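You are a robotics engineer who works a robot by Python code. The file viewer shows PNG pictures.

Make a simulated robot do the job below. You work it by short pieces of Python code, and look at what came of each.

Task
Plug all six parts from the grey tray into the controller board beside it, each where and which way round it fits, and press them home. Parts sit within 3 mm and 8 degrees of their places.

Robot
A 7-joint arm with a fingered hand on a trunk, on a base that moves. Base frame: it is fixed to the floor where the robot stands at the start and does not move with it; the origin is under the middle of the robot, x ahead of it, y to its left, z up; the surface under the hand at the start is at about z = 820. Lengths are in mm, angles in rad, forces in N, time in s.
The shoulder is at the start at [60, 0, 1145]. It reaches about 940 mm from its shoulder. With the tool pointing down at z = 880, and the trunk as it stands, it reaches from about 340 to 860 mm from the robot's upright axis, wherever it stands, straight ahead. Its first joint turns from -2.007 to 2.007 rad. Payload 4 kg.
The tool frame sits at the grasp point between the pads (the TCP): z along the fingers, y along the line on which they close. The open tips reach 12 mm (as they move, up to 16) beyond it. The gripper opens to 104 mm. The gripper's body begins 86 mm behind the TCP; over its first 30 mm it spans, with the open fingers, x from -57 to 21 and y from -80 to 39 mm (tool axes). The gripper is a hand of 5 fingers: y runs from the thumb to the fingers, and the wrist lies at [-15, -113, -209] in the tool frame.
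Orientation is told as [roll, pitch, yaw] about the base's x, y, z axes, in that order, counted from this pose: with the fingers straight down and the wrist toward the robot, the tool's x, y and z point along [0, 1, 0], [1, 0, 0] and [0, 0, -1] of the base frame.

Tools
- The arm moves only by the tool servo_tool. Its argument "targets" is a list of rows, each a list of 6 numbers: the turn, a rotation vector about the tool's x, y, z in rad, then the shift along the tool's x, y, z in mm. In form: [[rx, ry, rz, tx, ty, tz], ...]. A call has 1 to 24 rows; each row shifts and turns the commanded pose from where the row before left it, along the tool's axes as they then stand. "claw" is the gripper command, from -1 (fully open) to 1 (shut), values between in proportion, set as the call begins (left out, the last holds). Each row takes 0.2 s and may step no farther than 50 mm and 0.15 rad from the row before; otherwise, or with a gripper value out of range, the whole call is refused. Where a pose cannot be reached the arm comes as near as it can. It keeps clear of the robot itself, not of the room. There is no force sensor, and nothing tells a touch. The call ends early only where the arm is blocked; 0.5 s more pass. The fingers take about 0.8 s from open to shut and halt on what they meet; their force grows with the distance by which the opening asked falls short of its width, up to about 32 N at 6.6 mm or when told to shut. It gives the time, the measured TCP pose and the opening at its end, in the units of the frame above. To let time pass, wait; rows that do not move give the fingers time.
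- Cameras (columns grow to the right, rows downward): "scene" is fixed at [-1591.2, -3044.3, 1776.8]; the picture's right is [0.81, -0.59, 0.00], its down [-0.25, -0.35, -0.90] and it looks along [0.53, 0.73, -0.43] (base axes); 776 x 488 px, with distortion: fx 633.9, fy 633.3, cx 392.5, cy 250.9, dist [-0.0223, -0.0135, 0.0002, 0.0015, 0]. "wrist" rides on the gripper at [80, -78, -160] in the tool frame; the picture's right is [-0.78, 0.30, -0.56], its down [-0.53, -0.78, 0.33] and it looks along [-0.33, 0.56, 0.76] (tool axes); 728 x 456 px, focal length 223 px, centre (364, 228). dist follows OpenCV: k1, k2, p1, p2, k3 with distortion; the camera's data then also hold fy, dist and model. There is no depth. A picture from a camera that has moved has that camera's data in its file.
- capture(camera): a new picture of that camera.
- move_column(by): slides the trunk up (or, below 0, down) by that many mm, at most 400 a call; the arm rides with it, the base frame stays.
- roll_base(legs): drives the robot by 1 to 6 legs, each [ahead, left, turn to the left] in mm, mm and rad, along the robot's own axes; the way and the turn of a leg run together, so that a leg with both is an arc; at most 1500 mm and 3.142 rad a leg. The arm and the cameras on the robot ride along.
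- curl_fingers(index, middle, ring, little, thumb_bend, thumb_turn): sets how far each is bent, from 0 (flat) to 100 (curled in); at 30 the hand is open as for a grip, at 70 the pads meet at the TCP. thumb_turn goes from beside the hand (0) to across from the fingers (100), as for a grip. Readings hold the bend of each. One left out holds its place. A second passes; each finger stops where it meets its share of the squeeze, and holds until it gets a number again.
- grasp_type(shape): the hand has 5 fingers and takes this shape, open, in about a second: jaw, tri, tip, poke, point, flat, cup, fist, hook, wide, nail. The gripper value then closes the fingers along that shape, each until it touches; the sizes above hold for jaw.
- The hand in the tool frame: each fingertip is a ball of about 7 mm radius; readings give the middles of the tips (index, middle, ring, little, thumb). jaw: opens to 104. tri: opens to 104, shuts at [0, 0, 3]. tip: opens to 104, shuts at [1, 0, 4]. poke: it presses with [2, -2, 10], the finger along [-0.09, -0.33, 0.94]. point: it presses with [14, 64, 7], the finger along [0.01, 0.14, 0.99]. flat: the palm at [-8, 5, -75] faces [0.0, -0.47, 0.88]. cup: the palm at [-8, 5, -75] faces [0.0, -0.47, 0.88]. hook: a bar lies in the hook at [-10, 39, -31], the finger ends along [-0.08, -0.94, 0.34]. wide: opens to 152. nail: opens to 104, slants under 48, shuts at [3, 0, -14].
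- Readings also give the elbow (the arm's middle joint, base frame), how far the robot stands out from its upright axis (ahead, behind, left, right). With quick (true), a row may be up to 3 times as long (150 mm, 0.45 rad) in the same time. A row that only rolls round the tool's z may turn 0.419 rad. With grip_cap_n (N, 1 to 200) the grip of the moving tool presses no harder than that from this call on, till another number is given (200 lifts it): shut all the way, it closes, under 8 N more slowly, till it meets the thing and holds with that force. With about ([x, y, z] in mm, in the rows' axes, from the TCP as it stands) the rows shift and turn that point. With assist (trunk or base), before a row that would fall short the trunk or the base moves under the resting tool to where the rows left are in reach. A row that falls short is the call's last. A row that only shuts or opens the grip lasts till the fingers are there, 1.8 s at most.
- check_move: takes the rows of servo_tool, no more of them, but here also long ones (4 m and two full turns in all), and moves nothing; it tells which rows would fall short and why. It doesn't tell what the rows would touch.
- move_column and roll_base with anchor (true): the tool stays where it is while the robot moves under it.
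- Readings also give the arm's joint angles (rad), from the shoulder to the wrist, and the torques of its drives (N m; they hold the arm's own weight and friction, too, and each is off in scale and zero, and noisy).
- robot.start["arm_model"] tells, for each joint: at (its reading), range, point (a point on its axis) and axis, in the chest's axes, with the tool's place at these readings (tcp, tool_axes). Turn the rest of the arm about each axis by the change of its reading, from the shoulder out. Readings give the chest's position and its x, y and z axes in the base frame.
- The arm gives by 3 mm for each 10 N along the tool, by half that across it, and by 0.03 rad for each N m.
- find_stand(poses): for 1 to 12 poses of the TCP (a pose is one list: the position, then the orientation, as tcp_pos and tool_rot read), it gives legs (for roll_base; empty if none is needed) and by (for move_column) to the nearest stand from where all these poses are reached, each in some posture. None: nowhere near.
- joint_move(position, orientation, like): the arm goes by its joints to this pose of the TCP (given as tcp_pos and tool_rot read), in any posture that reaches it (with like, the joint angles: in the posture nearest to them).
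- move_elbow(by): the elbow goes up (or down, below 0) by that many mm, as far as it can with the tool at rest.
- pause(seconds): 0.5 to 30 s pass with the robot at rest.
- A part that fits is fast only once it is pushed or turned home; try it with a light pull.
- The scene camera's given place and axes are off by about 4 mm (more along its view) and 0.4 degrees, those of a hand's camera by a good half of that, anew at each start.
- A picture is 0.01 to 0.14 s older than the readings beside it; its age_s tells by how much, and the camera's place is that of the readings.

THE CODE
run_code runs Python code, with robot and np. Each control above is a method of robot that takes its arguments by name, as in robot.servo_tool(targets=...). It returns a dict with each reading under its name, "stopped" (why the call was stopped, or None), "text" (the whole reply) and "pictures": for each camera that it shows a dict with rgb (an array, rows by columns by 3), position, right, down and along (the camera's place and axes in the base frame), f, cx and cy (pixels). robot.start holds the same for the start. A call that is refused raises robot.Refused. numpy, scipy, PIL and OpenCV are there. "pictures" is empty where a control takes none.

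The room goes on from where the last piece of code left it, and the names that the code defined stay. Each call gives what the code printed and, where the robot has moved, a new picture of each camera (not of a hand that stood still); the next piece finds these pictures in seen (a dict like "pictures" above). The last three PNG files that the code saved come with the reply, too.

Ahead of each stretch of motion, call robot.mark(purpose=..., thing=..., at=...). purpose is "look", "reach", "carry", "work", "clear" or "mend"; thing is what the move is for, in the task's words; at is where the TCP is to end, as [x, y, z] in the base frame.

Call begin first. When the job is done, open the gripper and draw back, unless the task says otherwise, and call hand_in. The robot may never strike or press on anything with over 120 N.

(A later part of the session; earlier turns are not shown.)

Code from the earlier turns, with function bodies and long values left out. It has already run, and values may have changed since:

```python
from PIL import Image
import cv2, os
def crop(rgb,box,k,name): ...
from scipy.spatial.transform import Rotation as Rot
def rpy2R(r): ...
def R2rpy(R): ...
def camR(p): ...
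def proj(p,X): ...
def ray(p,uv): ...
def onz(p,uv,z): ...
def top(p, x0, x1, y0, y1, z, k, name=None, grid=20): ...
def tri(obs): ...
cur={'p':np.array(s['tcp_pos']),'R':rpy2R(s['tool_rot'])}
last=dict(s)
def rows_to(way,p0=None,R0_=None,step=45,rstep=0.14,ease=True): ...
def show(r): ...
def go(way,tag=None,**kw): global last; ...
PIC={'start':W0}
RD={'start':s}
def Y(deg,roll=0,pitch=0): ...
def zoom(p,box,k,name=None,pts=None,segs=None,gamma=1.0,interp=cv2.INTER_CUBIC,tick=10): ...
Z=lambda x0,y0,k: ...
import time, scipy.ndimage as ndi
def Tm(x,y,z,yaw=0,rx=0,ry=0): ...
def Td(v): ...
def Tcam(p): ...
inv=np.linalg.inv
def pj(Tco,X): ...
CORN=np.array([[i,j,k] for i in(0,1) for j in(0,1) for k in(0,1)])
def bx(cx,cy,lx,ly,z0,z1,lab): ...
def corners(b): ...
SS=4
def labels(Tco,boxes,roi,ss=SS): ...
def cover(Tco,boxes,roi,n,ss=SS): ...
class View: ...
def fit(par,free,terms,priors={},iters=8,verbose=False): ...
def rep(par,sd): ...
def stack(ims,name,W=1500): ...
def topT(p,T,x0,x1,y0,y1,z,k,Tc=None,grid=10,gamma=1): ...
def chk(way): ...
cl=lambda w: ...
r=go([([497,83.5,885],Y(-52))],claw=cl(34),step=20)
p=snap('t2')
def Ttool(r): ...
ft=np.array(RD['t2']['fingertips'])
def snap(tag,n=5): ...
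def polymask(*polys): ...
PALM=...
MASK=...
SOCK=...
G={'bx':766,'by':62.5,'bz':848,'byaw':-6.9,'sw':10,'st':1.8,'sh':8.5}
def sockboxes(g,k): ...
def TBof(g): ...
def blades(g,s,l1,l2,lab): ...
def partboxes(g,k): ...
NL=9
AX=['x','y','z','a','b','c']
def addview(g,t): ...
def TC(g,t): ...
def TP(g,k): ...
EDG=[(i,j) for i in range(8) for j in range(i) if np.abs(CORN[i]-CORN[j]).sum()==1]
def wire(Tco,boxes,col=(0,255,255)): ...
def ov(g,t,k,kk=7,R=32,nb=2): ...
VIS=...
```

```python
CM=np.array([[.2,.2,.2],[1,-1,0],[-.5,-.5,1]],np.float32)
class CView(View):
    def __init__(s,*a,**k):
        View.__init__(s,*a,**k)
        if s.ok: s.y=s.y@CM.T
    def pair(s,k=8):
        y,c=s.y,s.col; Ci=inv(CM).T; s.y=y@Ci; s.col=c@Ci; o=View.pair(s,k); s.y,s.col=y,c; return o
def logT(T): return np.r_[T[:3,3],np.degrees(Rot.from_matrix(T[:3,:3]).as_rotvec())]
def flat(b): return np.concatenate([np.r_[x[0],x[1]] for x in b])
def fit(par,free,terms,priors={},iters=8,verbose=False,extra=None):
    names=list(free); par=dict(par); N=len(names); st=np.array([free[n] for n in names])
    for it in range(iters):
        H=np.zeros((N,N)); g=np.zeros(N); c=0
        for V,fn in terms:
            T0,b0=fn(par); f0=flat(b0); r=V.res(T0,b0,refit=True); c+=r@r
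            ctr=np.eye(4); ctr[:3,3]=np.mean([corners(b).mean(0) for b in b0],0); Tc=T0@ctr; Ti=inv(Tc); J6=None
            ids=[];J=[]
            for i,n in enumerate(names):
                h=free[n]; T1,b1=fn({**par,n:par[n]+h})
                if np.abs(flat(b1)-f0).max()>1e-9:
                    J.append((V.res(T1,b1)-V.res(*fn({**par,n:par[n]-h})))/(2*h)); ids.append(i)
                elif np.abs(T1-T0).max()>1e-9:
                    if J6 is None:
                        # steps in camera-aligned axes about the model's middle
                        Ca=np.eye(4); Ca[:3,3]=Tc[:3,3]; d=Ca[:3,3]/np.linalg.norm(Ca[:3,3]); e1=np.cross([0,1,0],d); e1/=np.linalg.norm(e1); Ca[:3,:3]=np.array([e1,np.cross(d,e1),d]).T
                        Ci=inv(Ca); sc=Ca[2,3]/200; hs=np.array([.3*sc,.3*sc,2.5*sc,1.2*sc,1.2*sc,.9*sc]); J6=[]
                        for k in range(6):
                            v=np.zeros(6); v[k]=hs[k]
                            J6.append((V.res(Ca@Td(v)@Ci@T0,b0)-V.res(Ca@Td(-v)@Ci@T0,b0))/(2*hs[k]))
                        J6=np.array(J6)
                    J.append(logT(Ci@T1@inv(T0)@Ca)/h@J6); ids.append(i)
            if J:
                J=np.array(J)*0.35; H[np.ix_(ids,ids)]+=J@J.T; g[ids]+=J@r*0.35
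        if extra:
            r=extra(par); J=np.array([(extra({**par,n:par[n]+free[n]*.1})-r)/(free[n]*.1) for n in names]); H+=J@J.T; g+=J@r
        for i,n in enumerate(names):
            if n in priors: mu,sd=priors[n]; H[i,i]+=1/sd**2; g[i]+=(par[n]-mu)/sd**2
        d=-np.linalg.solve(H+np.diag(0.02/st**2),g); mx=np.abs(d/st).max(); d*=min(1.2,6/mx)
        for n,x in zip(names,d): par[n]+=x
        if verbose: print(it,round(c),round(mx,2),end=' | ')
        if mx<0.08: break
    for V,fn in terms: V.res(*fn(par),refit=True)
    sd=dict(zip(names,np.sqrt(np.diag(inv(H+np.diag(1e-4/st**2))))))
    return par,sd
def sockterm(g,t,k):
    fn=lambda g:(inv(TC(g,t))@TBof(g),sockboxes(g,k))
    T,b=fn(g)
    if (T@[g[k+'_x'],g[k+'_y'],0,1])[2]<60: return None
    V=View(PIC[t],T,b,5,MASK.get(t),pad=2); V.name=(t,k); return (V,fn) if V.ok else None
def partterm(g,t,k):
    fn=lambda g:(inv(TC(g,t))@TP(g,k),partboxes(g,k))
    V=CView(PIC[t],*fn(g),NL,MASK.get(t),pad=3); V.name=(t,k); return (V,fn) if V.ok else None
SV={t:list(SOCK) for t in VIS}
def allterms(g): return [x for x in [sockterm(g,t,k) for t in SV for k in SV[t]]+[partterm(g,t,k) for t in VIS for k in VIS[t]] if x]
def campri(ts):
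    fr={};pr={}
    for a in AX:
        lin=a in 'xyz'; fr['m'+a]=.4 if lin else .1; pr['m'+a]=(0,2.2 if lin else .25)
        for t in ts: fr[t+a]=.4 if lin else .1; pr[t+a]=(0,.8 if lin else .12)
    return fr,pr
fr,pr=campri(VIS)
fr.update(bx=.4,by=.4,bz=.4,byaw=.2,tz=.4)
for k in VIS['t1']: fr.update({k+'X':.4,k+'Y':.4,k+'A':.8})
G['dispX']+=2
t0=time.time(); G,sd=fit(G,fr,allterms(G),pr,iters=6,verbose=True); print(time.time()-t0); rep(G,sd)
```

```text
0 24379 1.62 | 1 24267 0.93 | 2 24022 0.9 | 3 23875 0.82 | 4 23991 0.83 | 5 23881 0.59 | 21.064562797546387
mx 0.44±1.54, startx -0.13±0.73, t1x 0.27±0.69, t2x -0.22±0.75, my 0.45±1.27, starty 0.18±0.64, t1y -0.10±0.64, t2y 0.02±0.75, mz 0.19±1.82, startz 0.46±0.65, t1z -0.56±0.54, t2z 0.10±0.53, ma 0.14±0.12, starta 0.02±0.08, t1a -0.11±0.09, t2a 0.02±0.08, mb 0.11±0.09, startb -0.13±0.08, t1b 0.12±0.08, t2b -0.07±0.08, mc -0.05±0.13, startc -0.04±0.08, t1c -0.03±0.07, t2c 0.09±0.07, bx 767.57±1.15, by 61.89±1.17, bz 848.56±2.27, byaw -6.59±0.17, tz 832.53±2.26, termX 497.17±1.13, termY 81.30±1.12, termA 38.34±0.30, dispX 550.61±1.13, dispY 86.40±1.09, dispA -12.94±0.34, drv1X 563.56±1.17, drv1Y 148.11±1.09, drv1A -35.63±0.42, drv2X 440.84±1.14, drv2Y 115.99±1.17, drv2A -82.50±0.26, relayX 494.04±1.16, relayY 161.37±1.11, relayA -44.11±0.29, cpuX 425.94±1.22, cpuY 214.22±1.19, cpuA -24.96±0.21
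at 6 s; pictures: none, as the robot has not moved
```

```python
DIMS='sw st sh term_L term_W term_H bh bw pt dp_L dp_W dp_l dp_w dp_h dv_L dv_W dv_l dv_w dv_h rl_L rl_W rl_H cp_L cp_W cp_l cp_w cp_h cp_o'.split()+[k+'_'+n for k in SOCK for n in ['x','y','s','l1','l2']]
G0=dict(G)
for n in DIMS: fr[n]=.4; pr[n]=(G0[n],1.5)
pr['pt']=(1.6,.2)
terms=allterms(G)
t0=time.time(); G,sd=fit(G,fr,terms,pr,iters=6,verbose=True); print(time.time()-t0); rep(G,sd)
stack([V.pair(4) for V,_ in terms if V.n==5],'a.png'); stack([V.pair(4) for V,_ in terms if V.n>5],'b.png')
```

```text
0 23441 2.57 | 1 22252 2.21 | 2 21881 1.83 | 3 21879 1.1 | 4 21968 0.85 | 5 21939 0.71 | 41.12995505332947
mx 0.34±1.54, startx 0.12±0.73, t1x -0.08±0.69, t2x -0.00±0.75, my 0.75±1.27, starty 0.13±0.66, t1y -0.31±0.64, t2y 0.15±0.75, mz -0.21±1.82, startz 0.72±0.63, t1z -0.77±0.55, t2z 0.07±0.53, ma 0.03±0.12, starta 0.02±0.08, t1a -0.03±0.09, t2a -0.03±0.08, mb 0.11±0.09, startb -0.03±0.08, t1b 0.04±0.08, t2b -0.02±0.08, mc 0.08±0.13, startc -0.07±0.08, t1c -0.03±0.07, t2c 0.08±0.07, bx 767.79±1.17, by 60.73±1.18, bz 847.89±2.28, byaw -7.27±0.17, tz 832.20±2.28, termX 496.83±1.14, termY 81.49±1.12, termA 38.05±0.29, dispX 550.61±1.14, dispY 86.20±1.09, dispA -13.44±0.27, drv1X 563.75±1.17, drv1Y 148.32±1.09, drv1A -36.12±0.39, drv2X 440.06±1.18, drv2Y 116.20±1.17, drv2A -82.73±0.24, relayX 493.71±1.18, relayY 161.47±1.12, relayA -44.25±0.27, cpuX 425.32±1.26, cpuY 214.55±1.21, cpuA -24.33±0.20, sw 8.83±0.04, st 1.45±0.04, sh 6.91±0.07, term_L 41.07±0.24, term_W 16.29±0.13, term_H 15.63±0.20, bh 6.10±0.47, bw 6.84±0.35, pt 1.63±0.13, dp_L 31.00±0.16, dp_W 45.72±0.25, dp_l 23.35±0.20, dp_w 40.05±0.25, dp_h 8.94±0.27, dv_L 35.96±0.21, dv_W 26.87±0.23, dv_l 21.96±0.16, dv_w 17.69±0.07, dv_h 13.31±0.16, rl_L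 28.63±0.10, rl_W 20.30±0.11, rl_H 24.09±0.26, cp_L 57.68±0.15, cp_W 35.83±0.14, cp_l 27.62±0.12, cp_w 21.91±0.11, cp_h 7.13±0.26, cp_o 6.01±0.08, cpu_x 35.82±0.16, cpu_y 68.91±0.10, cpu_s 28.19±0.05, cpu_l1 56.85±0.24, cpu_l2 43.02±0.24, disp_x 38.76±0.14, disp_y -3.50±0.10, disp_s 38.22±0.07, disp_l1 20.38±0.18, disp_l2 30.30±0.21, relay_x 38.90±0.18, relay_y -73.87±0.14, relay_s 14.07±0.10, relay_l1 28.33±0.28, relay_l2 18.36±0.29, ax1_x -31.88±0.13, ax1_y 63.85±0.11, ax1_s 19.13±0.05, ax1_l1 34.64±0.17, ax1_l2 24.22±0.18, ax2_x -31.86±0.12, ax2_y -1.46±0.10, ax2_s 19.10±0.06, ax2_l1 34.43±0.17, ax2_l2 24.17±0.18, lim_x -31.84±0.16, lim_y -66.75±0.13, lim_s 10.55±0.07, lim_l1 32.26±0.23, lim_l2 42.34±0.23
at 6 s; pictures: a.png, b.png
```

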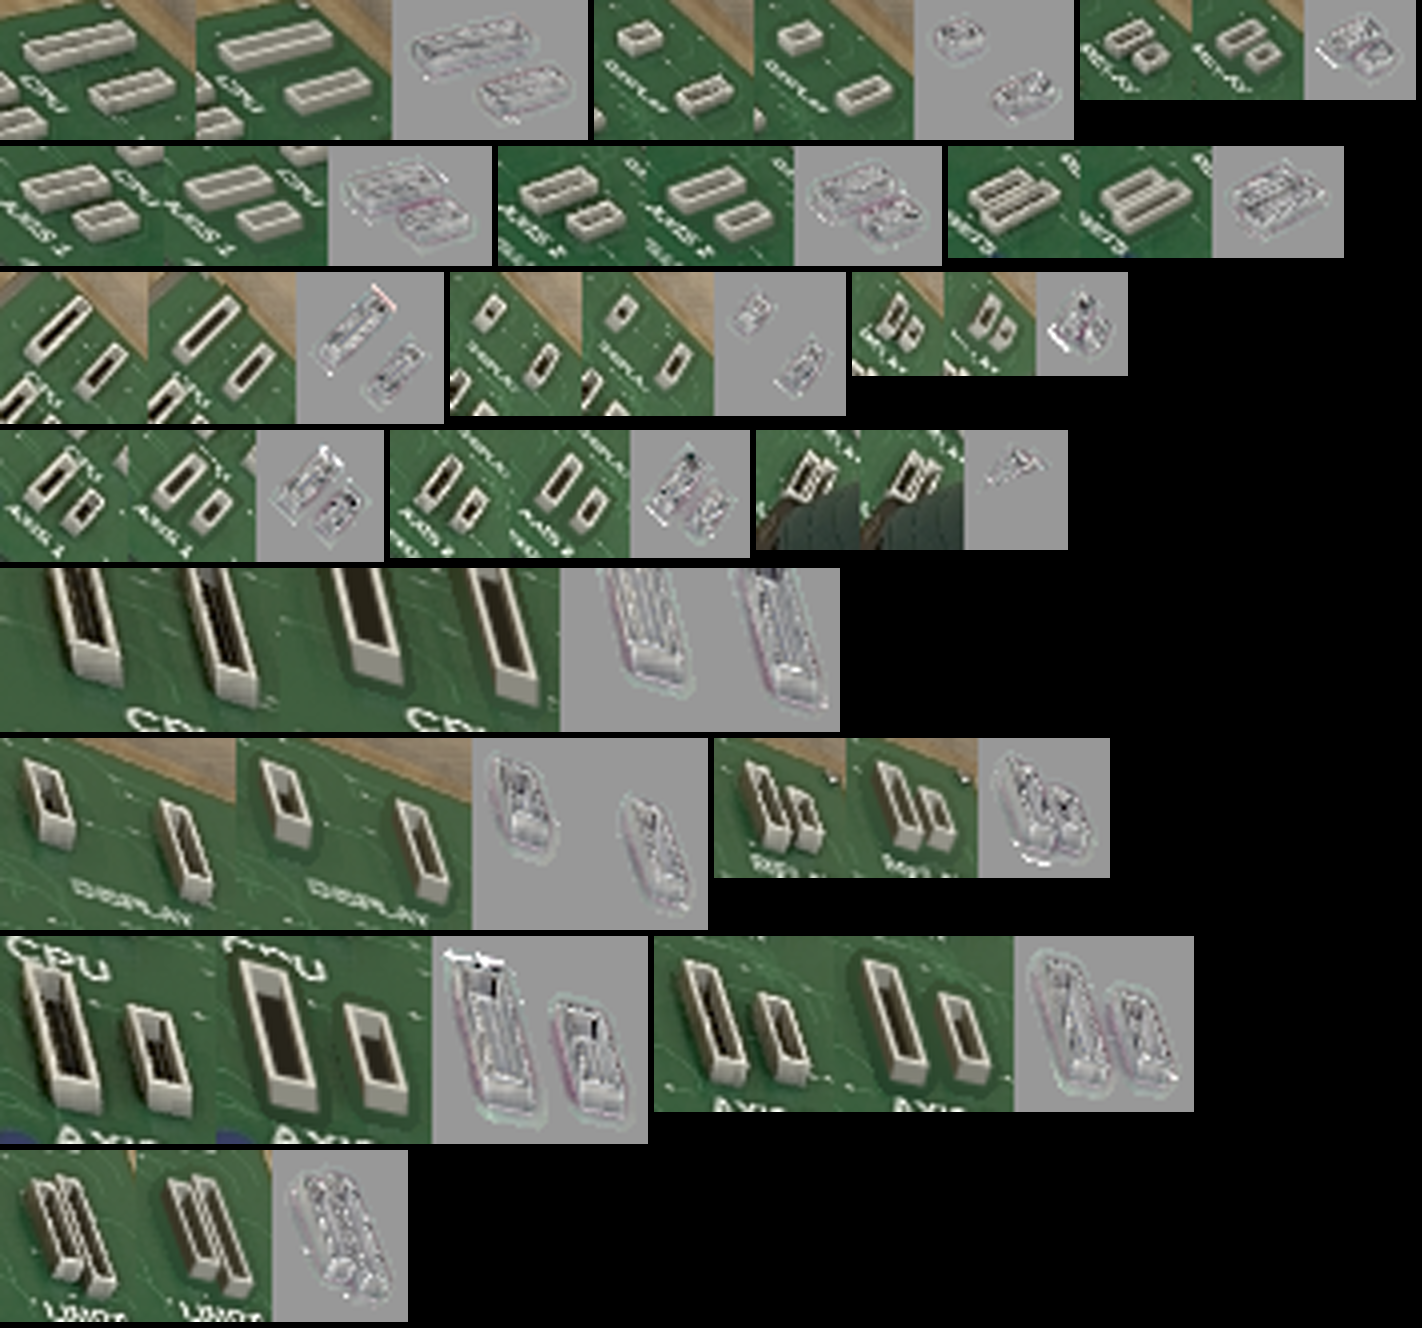

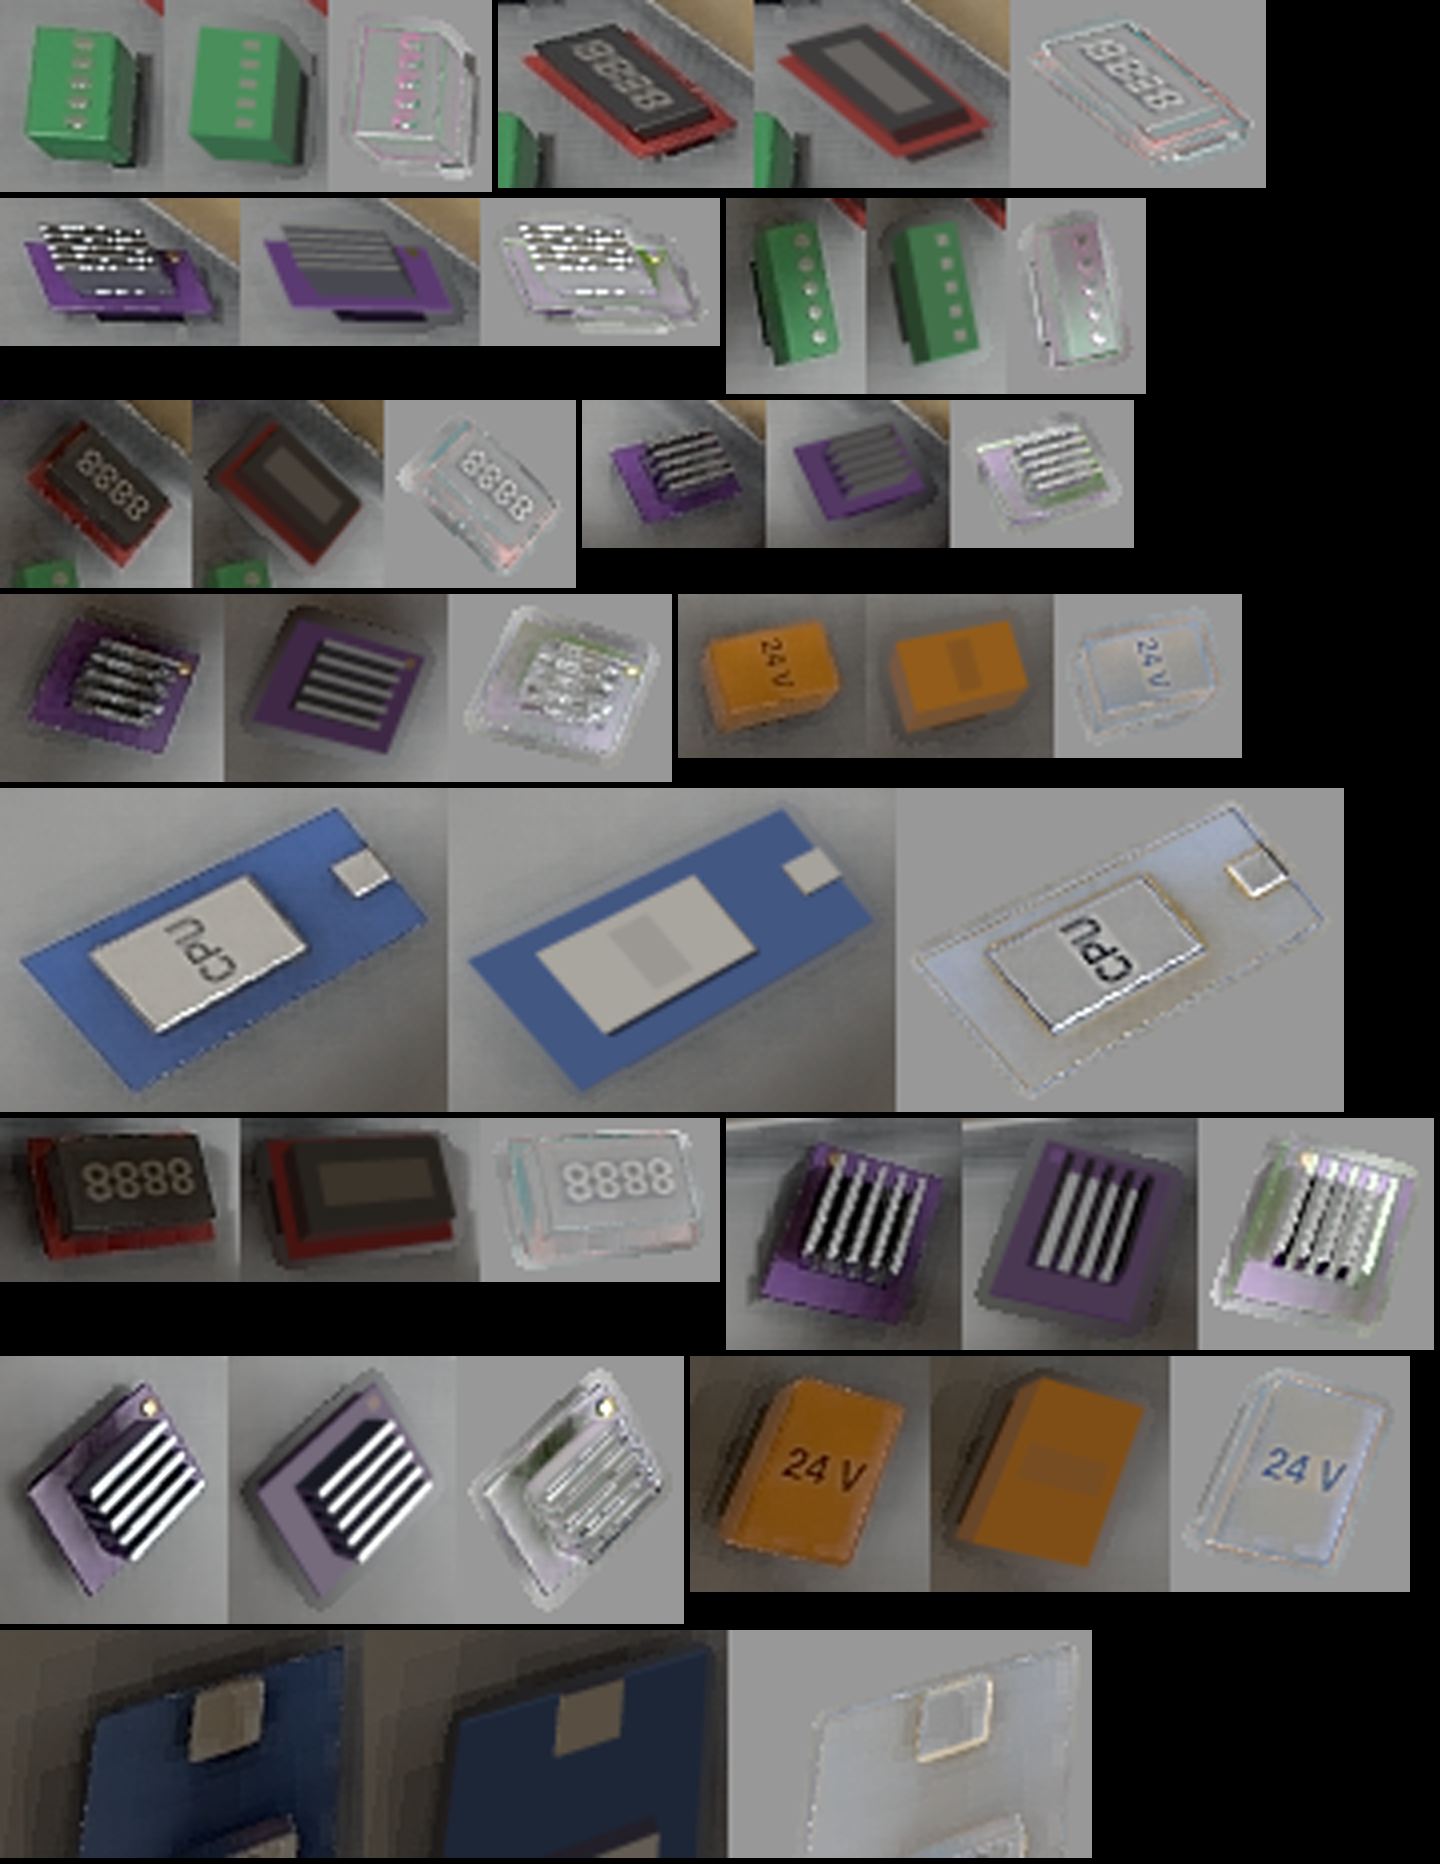

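```python
PS={'b':0.45,'u':0.0,'s':1.0}
def cover(Tco,boxes,roi,n,ss=SS):
    L=labels(Tco,boxes,roi,ss); h,w=roi[3]-roi[1],roi[2]-roi[0]
    idx=(np.arange(h*ss)[:,None]//ss*w+np.arange(w*ss)[None]//ss)*n+L
    Cv=np.bincount(idx.ravel(),minlength=h*w*n).reshape(h,w,n).astype(np.float32)/ss**2
    Cv=cv2.GaussianBlur(Cv,(3,3),PS['b'])
    if PS['u']: Cv=Cv*(1+PS['u'])-PS['u']*cv2.GaussianBlur(Cv,(7,7),PS['s'])
    return Cv.reshape(h,w,n)
sub=[x for x in terms if x[0].name[0]!='start' and x[0].name[1] in('ax1','ax2','disp','relay','cpu','term')]
res=[]
for b in(.2,.35,.45,.55):
  for u in(0,.4,.8,1.2):
    for s_ in((.8,1.2) if u else (1,)):
        PS.update(b=b,u=u,s=s_); res.append((sum((V.res(*fn(G))**2).sum() for V,fn in sub),b,u,s_))
res.sort(); print(res[:6],res[-1]); PS.update(b=res[0][1],u=res[0][2],s=res[0][3])
TN=np.eye(4); TN[:3,3]=[80,-78,-160]
TN[:3,:3]=Rot.from_matrix([(inv(Ttool(RD[k]))@Tcam(PIC[k]))[:3,:3] for k in RD]).mean().as_matrix()
def toolvis(g,t): return TC(g,t)@inv(TN@Td([g['m'+a] for a in AX]))
def pp(T): return np.r_[T[:3,3],np.degrees(R2rpy(T[:3,:3]))]
for t in VIS: print(t,pp(toolvis(G,t)),pp(Ttool(RD[t])))
Tct=inv(TN@Td([G['m'+a] for a in AX]))
def ballsegs(Tct,ft,r=7):
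    o=[]
    for c in ft:
        cc=Tct[:3,:3]@c+Tct[:3,3]; d=cc/np.linalg.norm(cc); e1=np.cross(d,[0,1,0]); e1/=np.linalg.norm(e1); e2=np.cross(d,e1)
        a=np.linspace(0,2*np.pi,25); uv=pj(np.eye(4),cc+r*(np.cos(a)[:,None]*e1+np.sin(a)[:,None]*e2)); o+=[(uv[i],uv[i+1]) for i in range(24)]
    return o
zoom(PIC['t2'],(325,215,405,315),10,'a.png',segs=ballsegs(Tct,np.array(RD['t2']['fingertips'])[[0,1,4]]),gamma=.7);
```

```text
[(np.float64(13074.631260779559), 0.45, 0, 1), (np.float64(13410.332931209567), 0.55, 0.4, 0.8), (np.float64(13583.217962778419), 0.55, 0, 1), (np.float64(13931.48891561186), 0.55, 0.4, 1.2), (np.float64(14017.35805008275), 0.55, 0.8, 0.8), (np.float64(14021.863412121718), 0.35, 0, 1)] (np.float64(26337.38795018268), 0.2, 1.2, 1.2)
start [ 455.43 -282.18 1117.64   -0.03    0.16   -0.1 ] [ 455.3  -283.1  1117.6     0.      0.23    0.  ]
t1 [488.17  74.14 962.49  -0.03   0.2    0.01] [487.1   72.1  961.8    0.     0.23   0.  ]
t2 [497.42  86.5  885.21   0.39   0.01 -51.89] [497.8   84.9  885.     0.34  -0.06 -51.97]
at 6 s; pictures: a.png
```

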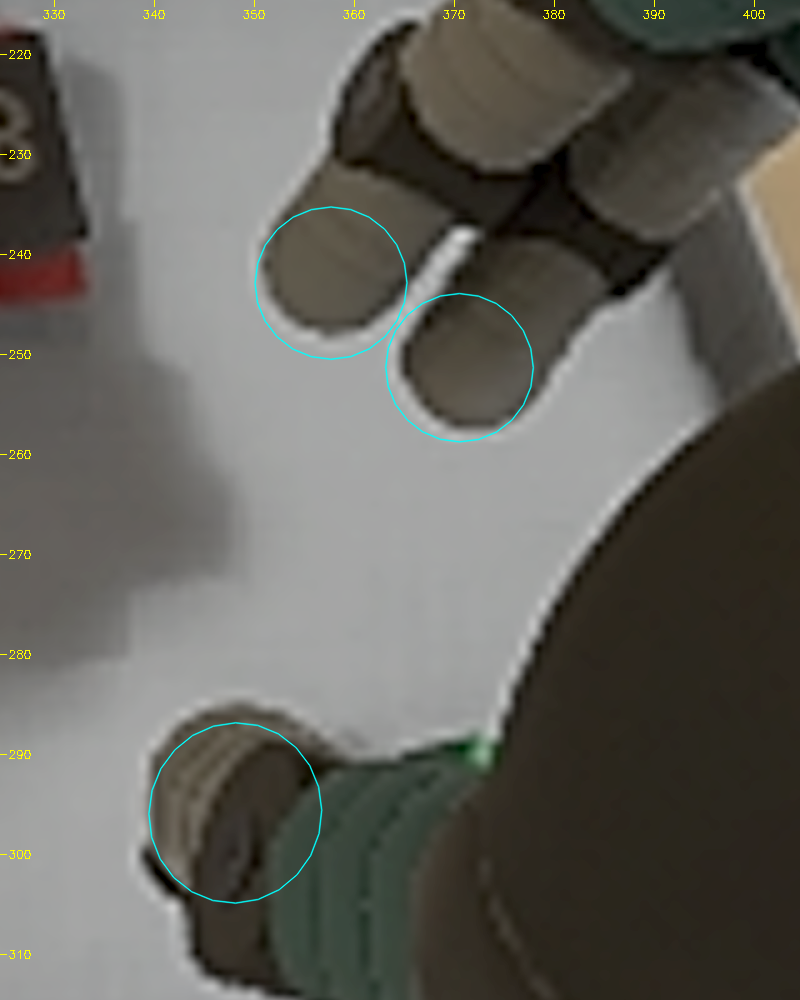

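```python
TIPOBS=[([7.4,23.7,3.8],(357.9,240.6)),([-8.5,24.1,4.6],(372.0,250.3)),([-0.9,-24.1,3.0],(348.3,294.0))]
def TCT(g): return inv(TN@Td([g['m'+a] for a in AX]))
def mkextra(ts):
    def ex(g):
        o=[(pj(TCT(g),X)-uv)/0.4 for X,uv in TIPOBS]
        for t in ts:
            A_=toolvis(g,t);B_=Ttool(RD[t]); o.append((A_[:3,3]-B_[:3,3])/0.9); o.append(np.degrees(Rot.from_matrix(A_[:3,:3]@B_[:3,:3].T).as_rotvec())/0.12)
        return np.concatenate(o)
    return ex
G['dv_h']=12.5; G['bw']=4.5; G['bh']=7; fr.pop('bw'); fr.pop('bh')
terms=allterms(G)
G,sd=fit(G,fr,terms,pr,iters=6,verbose=True,extra=mkextra(VIS)); rep(G,sd)
for t in VIS: print(t,pp(toolvis(G,t)),pp(Ttool(RD[t])))
```

```text
0 21313 4.5 | 1 21153 1.09 | 2 21225 0.35 | 3 21213 0.42 | 4 21193 0.19 | 5 21177 0.14 | mx -0.16±0.29, startx 0.16±0.56, t1x -0.52±0.48, t2x 0.09±0.51, my 2.45±0.45, starty -0.45±0.51, t1y -0.70±0.45, t2y -0.81±0.44, mz 1.67±1.07, startz 0.74±0.50, t1z -0.85±0.43, t2z -0.32±0.41, ma 0.03±0.10, starta 0.02±0.06, t1a -0.03±0.07, t2a -0.08±0.06, mb 0.07±0.07, startb -0.01±0.06, t1b 0.06±0.06, t2b -0.02±0.06, mc 0.03±0.10, startc -0.06±0.06, t1c -0.04±0.05, t2c 0.06±0.05, bx 766.76±0.59, by 59.08±0.79, bz 845.24±1.02, byaw -7.21±0.14, tz 829.41±1.02, termX 495.73±0.51, termY 80.08±0.65, termA 38.10±0.28, dispX 549.77±0.51, dispY 84.73±0.63, dispA -13.64±0.23, drv1X 562.58±0.56, drv1Y 147.02±0.65, drv1A -36.26±0.38, drv2X 438.99±0.54, drv2Y 114.75±0.69, drv2A -82.73±0.22, relayX 492.60±0.56, relayY 160.04±0.66, relayA -44.20±0.25, cpuX 424.13±0.65, cpuY 213.03±0.73, cpuA -24.28±0.17, sw 8.84±0.04, st 1.46±0.04, sh 7.02±0.07, term_L 41.02±0.24, term_W 16.34±0.13, term_H 15.82±0.19, pt 1.83±0.13, dp_L 31.80±0.14, dp_W 45.79±0.24, dp_l 23.27±0.18, dp_w 39.19±0.23, dp_h 9.46±0.26, dv_L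 35.88±0.22, dv_W 26.82±0.23, dv_l 22.01±0.17, dv_w 17.69±0.06, dv_h 13.32±0.16, rl_L 28.65±0.10, rl_W 20.32±0.11, rl_H 24.14±0.26, cp_L 57.85±0.14, cp_W 36.01±0.13, cp_l 27.88±0.11, cp_w 21.88±0.11, cp_h 7.55±0.25, cp_o 5.90±0.08, cpu_x 35.58±0.16, cpu_y 69.30±0.10, cpu_s 28.19±0.05, cpu_l1 56.78±0.24, cpu_l2 42.96±0.25, disp_x 38.54±0.13, disp_y -3.09±0.10, disp_s 38.21±0.07, disp_l1 20.25±0.18, disp_l2 30.28±0.22, relay_x 38.70±0.16, relay_y -73.45±0.13, relay_s 14.08±0.10, relay_l1 28.34±0.26, relay_l2 18.48±0.26, ax1_x -32.04±0.14, ax1_y 64.27±0.11, ax1_s 19.12±0.05, ax1_l1 34.63±0.17, ax1_l2 24.23±0.18, ax2_x -32.03±0.12, ax2_y -1.02±0.10, ax2_s 19.10±0.05, ax2_l1 34.47±0.16, ax2_l2 24.17±0.17, lim_x -31.98±0.16, lim_y -66.32±0.13, lim_s 10.55±0.07, lim_l1 32.27±0.23, lim_l2 42.28±0.23
start [ 455.43 -282.75 1117.64   -0.03    0.18   -0.09] [ 455.3  -283.1  1117.6     0.      0.23    0.  ]
t1 [487.66  73.73 962.38  -0.03   0.22  -0.  ] [487.1   72.1  961.8    0.     0.23   0.  ]
t2 [497.46  85.4  884.93   0.35  -0.03 -51.92] [497.8   84.9  885.     0.34  -0.06 -51.97]
at 6 s; pictures: none, as the robot has not moved
```

```python
def setcur(T): cur['p']=T[:3,3].copy(); cur['R']=T[:3,:3].copy()
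setcur(toolvis(G,'t2'))
tg=np.array([496.2,80.5,842.3])
r=go([(tg+[0,0,20],Y(-51.9),15),(tg,Y(-51.9),10)])
p=snap('t3')
r=robot.servo_tool(targets=[[0]*6],claw=1,grip_cap_n=20); last=r; show(r)
p=snap('t4')
stack([zoom(PIC[t],(315,225,405,315),8,gamma=.7) for t in('t3','t4')],'a.png')
```

```text
{'stopped': None, 'clock': 7.4, 'tcp_pos': [495.9, 78.4, 844.0], 'tool_rot': [-0.005, -0.004, -0.905], 'gripper_width': 34.2, 'fingertips': [[7.4, 23.7, 3.8], [-8.5, 24.1, 4.6], [-25.0, -6.8, -54.9], [-35.5, -7.4, -62.3], [0.0, -24.9, 2.7]], 'bend': [57.0, 57.0, 95.0, 96.0, 57.0, 100.0], 'joint angles': [-0.239, 0.852, 0.216, 1.936, 1.702, -0.787, -0.581], 'elbow': [315.9, 63.9, 1375.2], 'chest position': [0.8, 2.3, 1144.8]}
err [-0.3 -2.1  1.7] [-6.23  1.46  0.82]
{'stopped': None, 'clock': 9.6, 'tcp_pos': [495.8, 78.3, 844.0], 'tool_rot': [-0.005, -0.004, -0.905], 'gripper_width': 0.4, 'fingertips': [[8.9, 11.4, 2.7], [-8.3, -1.8, 1.4], [-25.0, -7.4, -58.8], [-35.2, -7.6, -65.1], [3.2, 3.1, -0.3]], 'bend': [69.0, 73.0, 97.0, 98.0, 74.0, 100.0], 'joint angles': [-0.239, 0.852, 0.216, 1.936, 1.702, -0.787, -0.581], 'elbow': [315.9, 63.9, 1375.2], 'chest position': [0.7, 2.3, 1144.8]}
at 10 s; pictures: scene, wrist, a.png
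```

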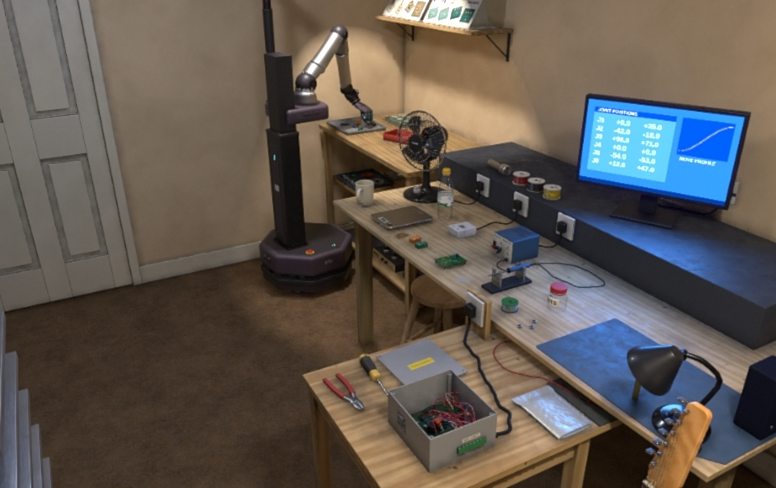

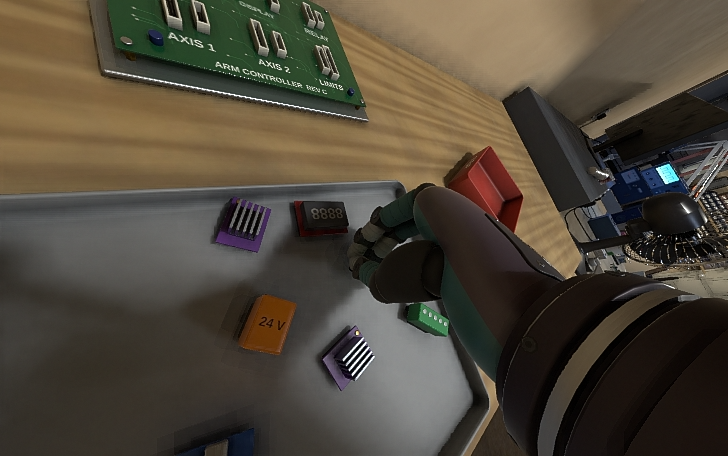

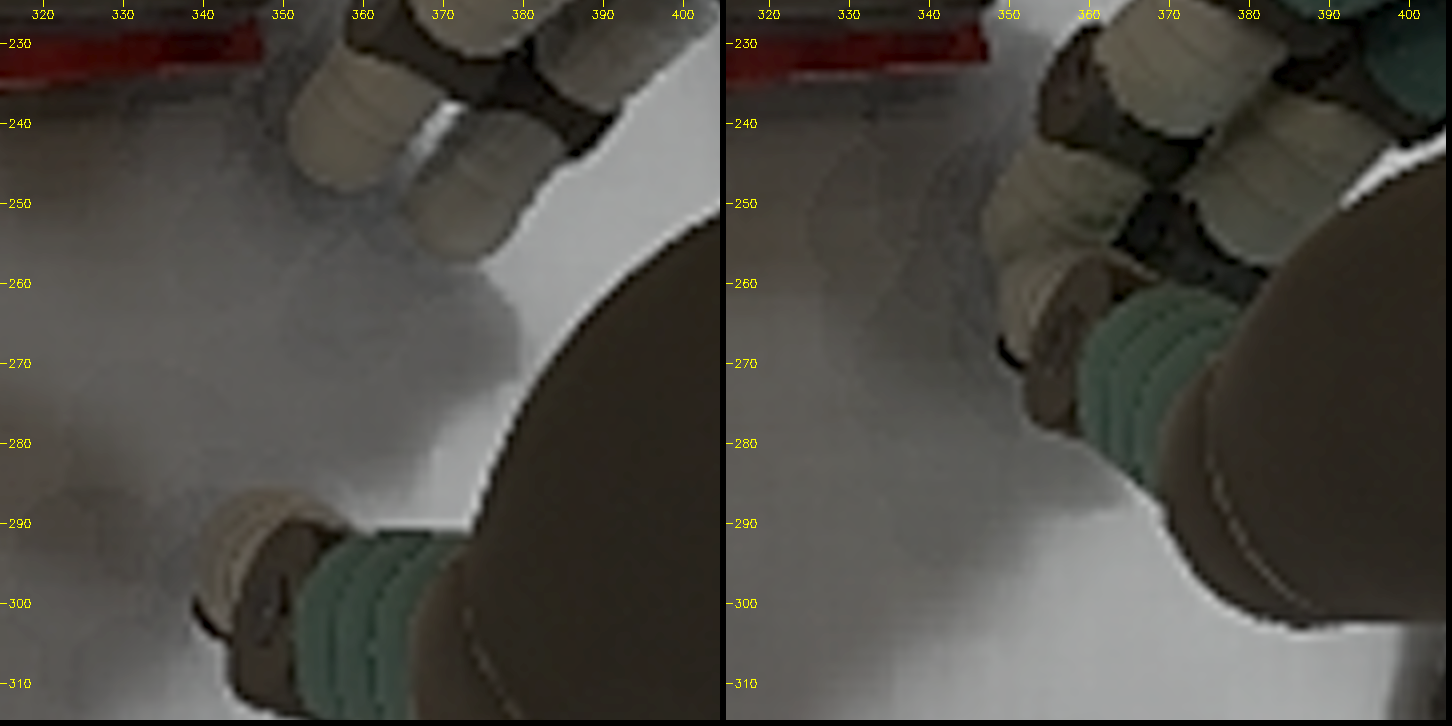

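```python
for t in('t3','t4'): addview(G,t)
ims=[]
for t in('t2','t3','t4'):
    Tco=inv(TC(G,t))@TP(G,'term'); ims.append(zoom(PIC[t],(330,230,470,350),5,segs=wire(Tco,partboxes(G,'term')[:1]),gamma=.6))
stack(ims,'a.png')
print(onz(PIC['t3'],(434,315),845))
print(sorted(os.listdir('pics')))
fs=sorted(f for f in os.listdir('pics') if f.endswith('scene.png'))
stack([zoom({'rgb':np.array(Image.open('pics/'+f).convert('RGB'))},(322,100,392,140),10) for f in fs],'b.png'); print(fs)
```

```text
[420.71  19.32 845.  ]
['000_scene.json', '000_scene.png', '000_wrist.json', '000_wrist.png', '001_scene.json', '001_scene.png', '001_wrist.json', '001_wrist.png', '004_wrist.json', '004_wrist.png', '005_scene.json', '005_scene.png', '005_wrist.json', '005_wrist.png', '012_scene.json', '012_scene.png', '012_wrist.json', '012_wrist.png', '015_wrist.json', '015_wrist.png', '016_scene.json', '016_scene.png', '016_wrist.json', '016_wrist.png', '017_wrist.json', '017_wrist.png', '018_wrist.json', '018_wrist.png', '019_wrist.json', '019_wrist.png', '020_wrist.json', '020_wrist.png', '021_wrist.json', '021_wrist.png', '022_wrist.json', '022_wrist.png', '023_wrist.json', '023_wrist.png', '024_wrist.json', '024_wrist.png', '026_wrist.json', '026_wrist.png', '027_wrist.json', '027_wrist.png', '028_wrist.json', '028_wrist.png', '029_wrist.json', '029_wrist.png', '030_wrist.json', '030_wrist.png', '032_wrist.json', '032_wrist.png', '033_wrist.json', '033_wrist.png', '034_wrist.json', '034_wrist.png', '035_wrist.json', '035_wrist.png', '036_wrist.json', '036_wrist.png', '037_scene.json', '037_scene.png', '037_wrist.json', '037_wrist.png']
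['000_scene.png', '001_scene.png', '005_scene.png', '012_scene.png', '016_scene.png', '037_scene.png']
at 10 s; pictures: a.png, b.png
```

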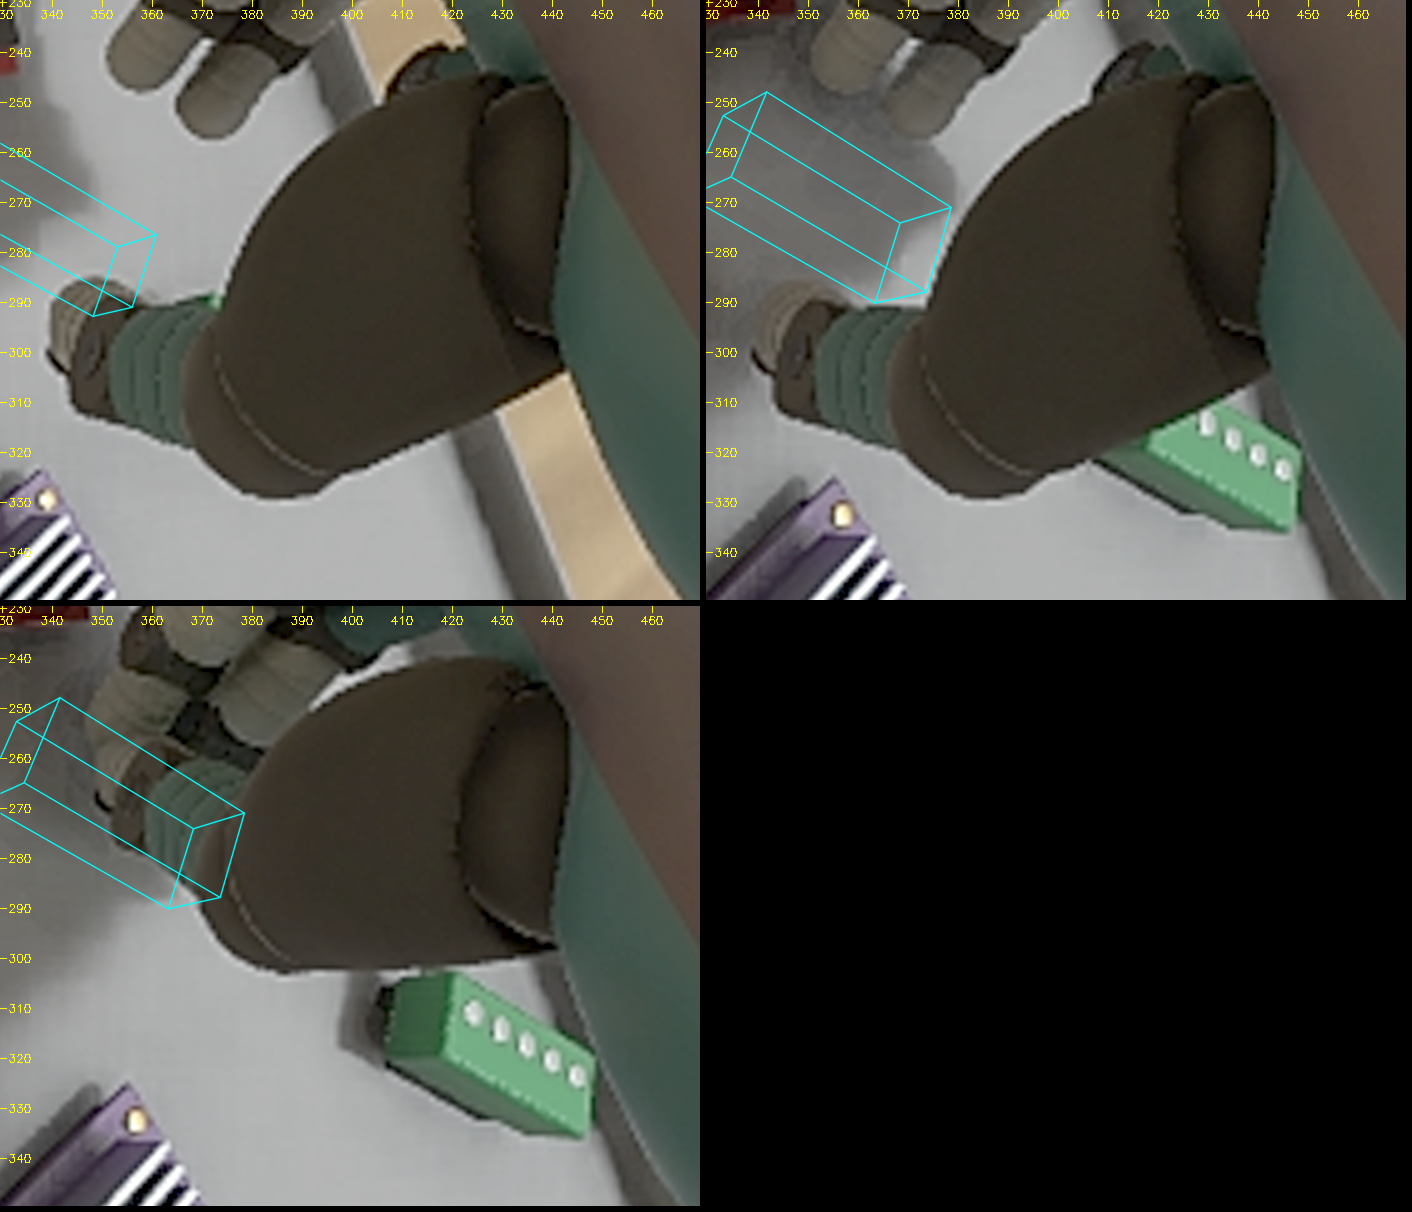

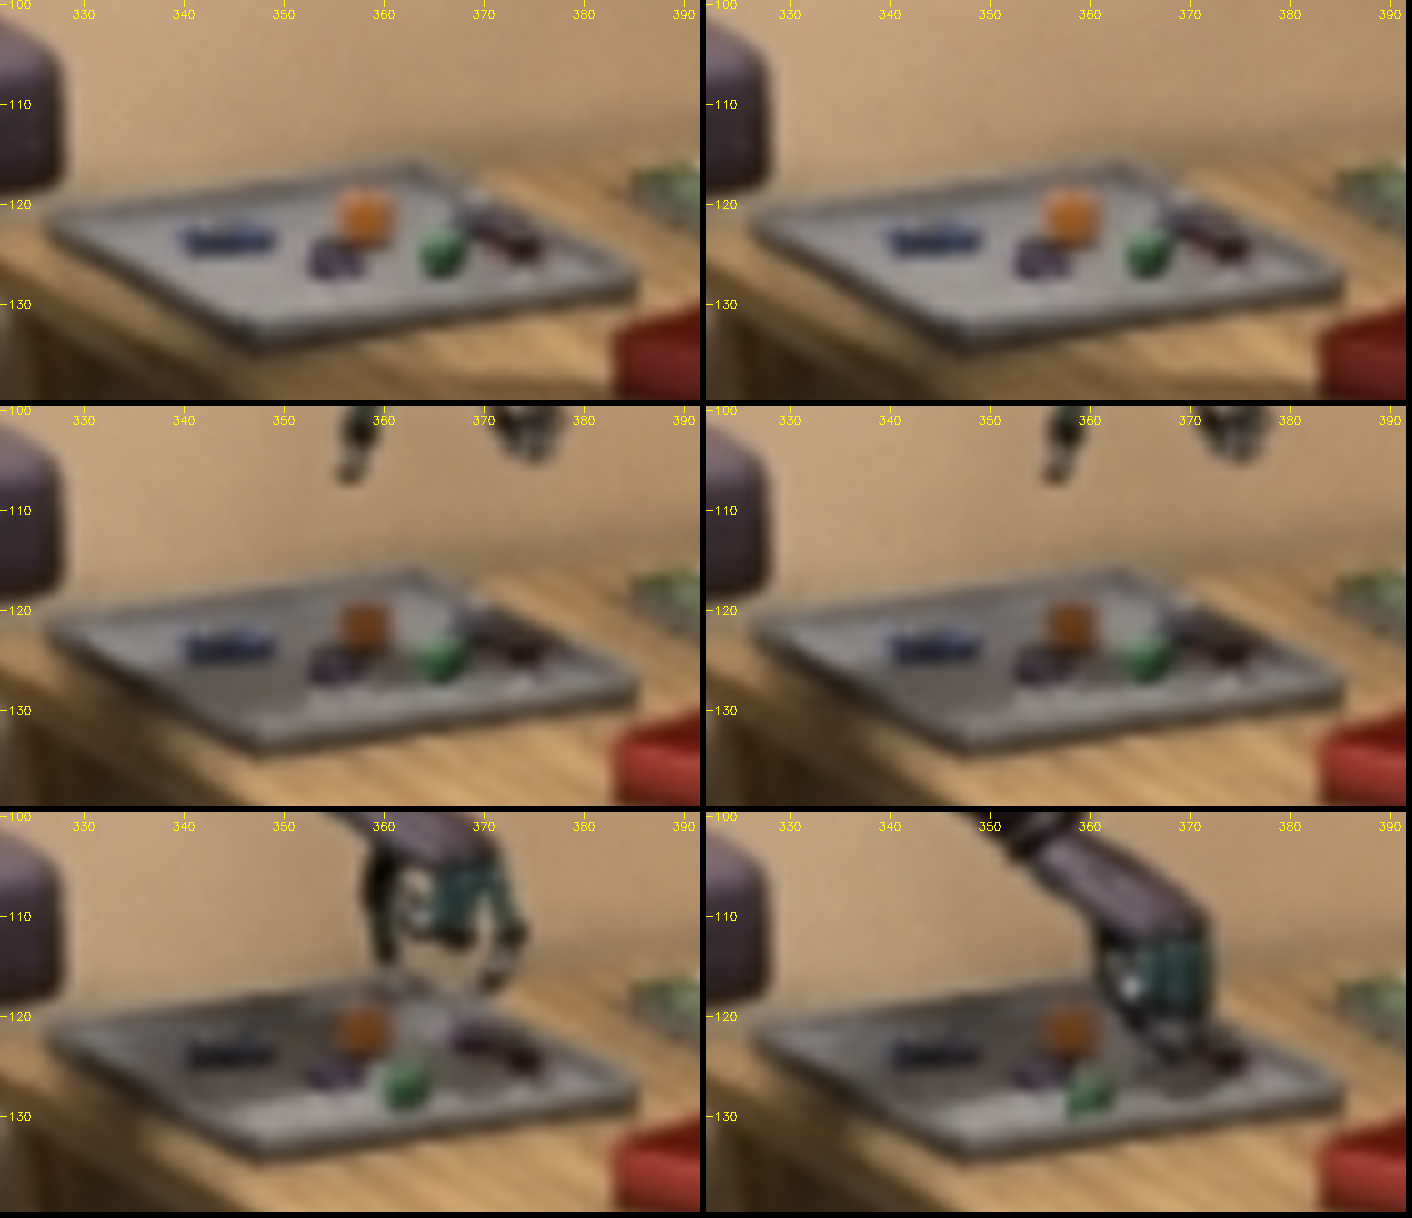

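```python
MASK['t3']=MASK['t2']
MASK['t4']=polymask([(412,200),(420,182),(445,182),(728,280),(728,456),(500,456),(490,380),(452,335),(449,320),(438,301),(385,304),(368,292),(345,270),(344,245),(355,222),(385,193)])
G['term0']=None; G.pop('term0')
old=dict(G)
VIS={'start':['disp','drv1'],'t1':['disp','drv1','drv2','relay','cpu'],'t2':['disp','drv1','drv2','relay','cpu'],'t4':['term','disp','drv1','drv2','relay']}
SV['t4']=['ax1','ax2','lim','relay','disp']
G.update(termX=420.7,termY=19.3,termA=38)
def locate(g,t,socks,parts,movers=(),iters=8,show_=None):
    if t+'x' not in g: addview(g,t)
    fr_={t+a:(.4 if a in 'xyz' else .1) for a in AX}; pr_={t+a:(0,.9 if a in 'xyz' else .13) for a in AX}
    for k in movers: fr_.update({k+'X':.4,k+'Y':.4,k+'A':.8})
    for rnd in range(2):
        tm=[x for x in [sockterm(g,t,k) for k in socks]+[partterm(g,t,k) for k in list(parts)+list(movers)] if x]
        g,sd=fit(g,fr_,tm,pr_,iters=iters//2+1,extra=mkextra([t]))
    rep(g,sd); print('tool',pp(toolvis(g,t)),'read',pp(Ttool(RD[t])))
    if show_: stack([V.pair(4) for V,_ in tm],show_)
    return g
G=locate(G,'t4',SV['t4'],['disp','drv1','drv2','relay'],['term'],show_='a.png')
TT=Tm(420,0,0,-7.2)
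stack([topT(PIC[t],TT,-60,60,-40,50,z,4,TC(G,t),gamma=.7) for z in(830,836) for t in('start','t1','t2','t4')],'b.png')
```

```text
t4x -0.36±0.08, t4y 1.08±0.07, t4z -1.94±0.06, t4a 0.07±0.02, t4b -0.08±0.02, t4c 0.12±0.01, termX 421.00±0.35, termY 21.05±0.35, termA 37.25±0.93
tool [496.26  79.44 842.92  -0.22  -0.18 -51.83] read [495.8   78.3  844.    -0.29  -0.23 -51.85]
at 10 s; pictures: a.png, b.png
```

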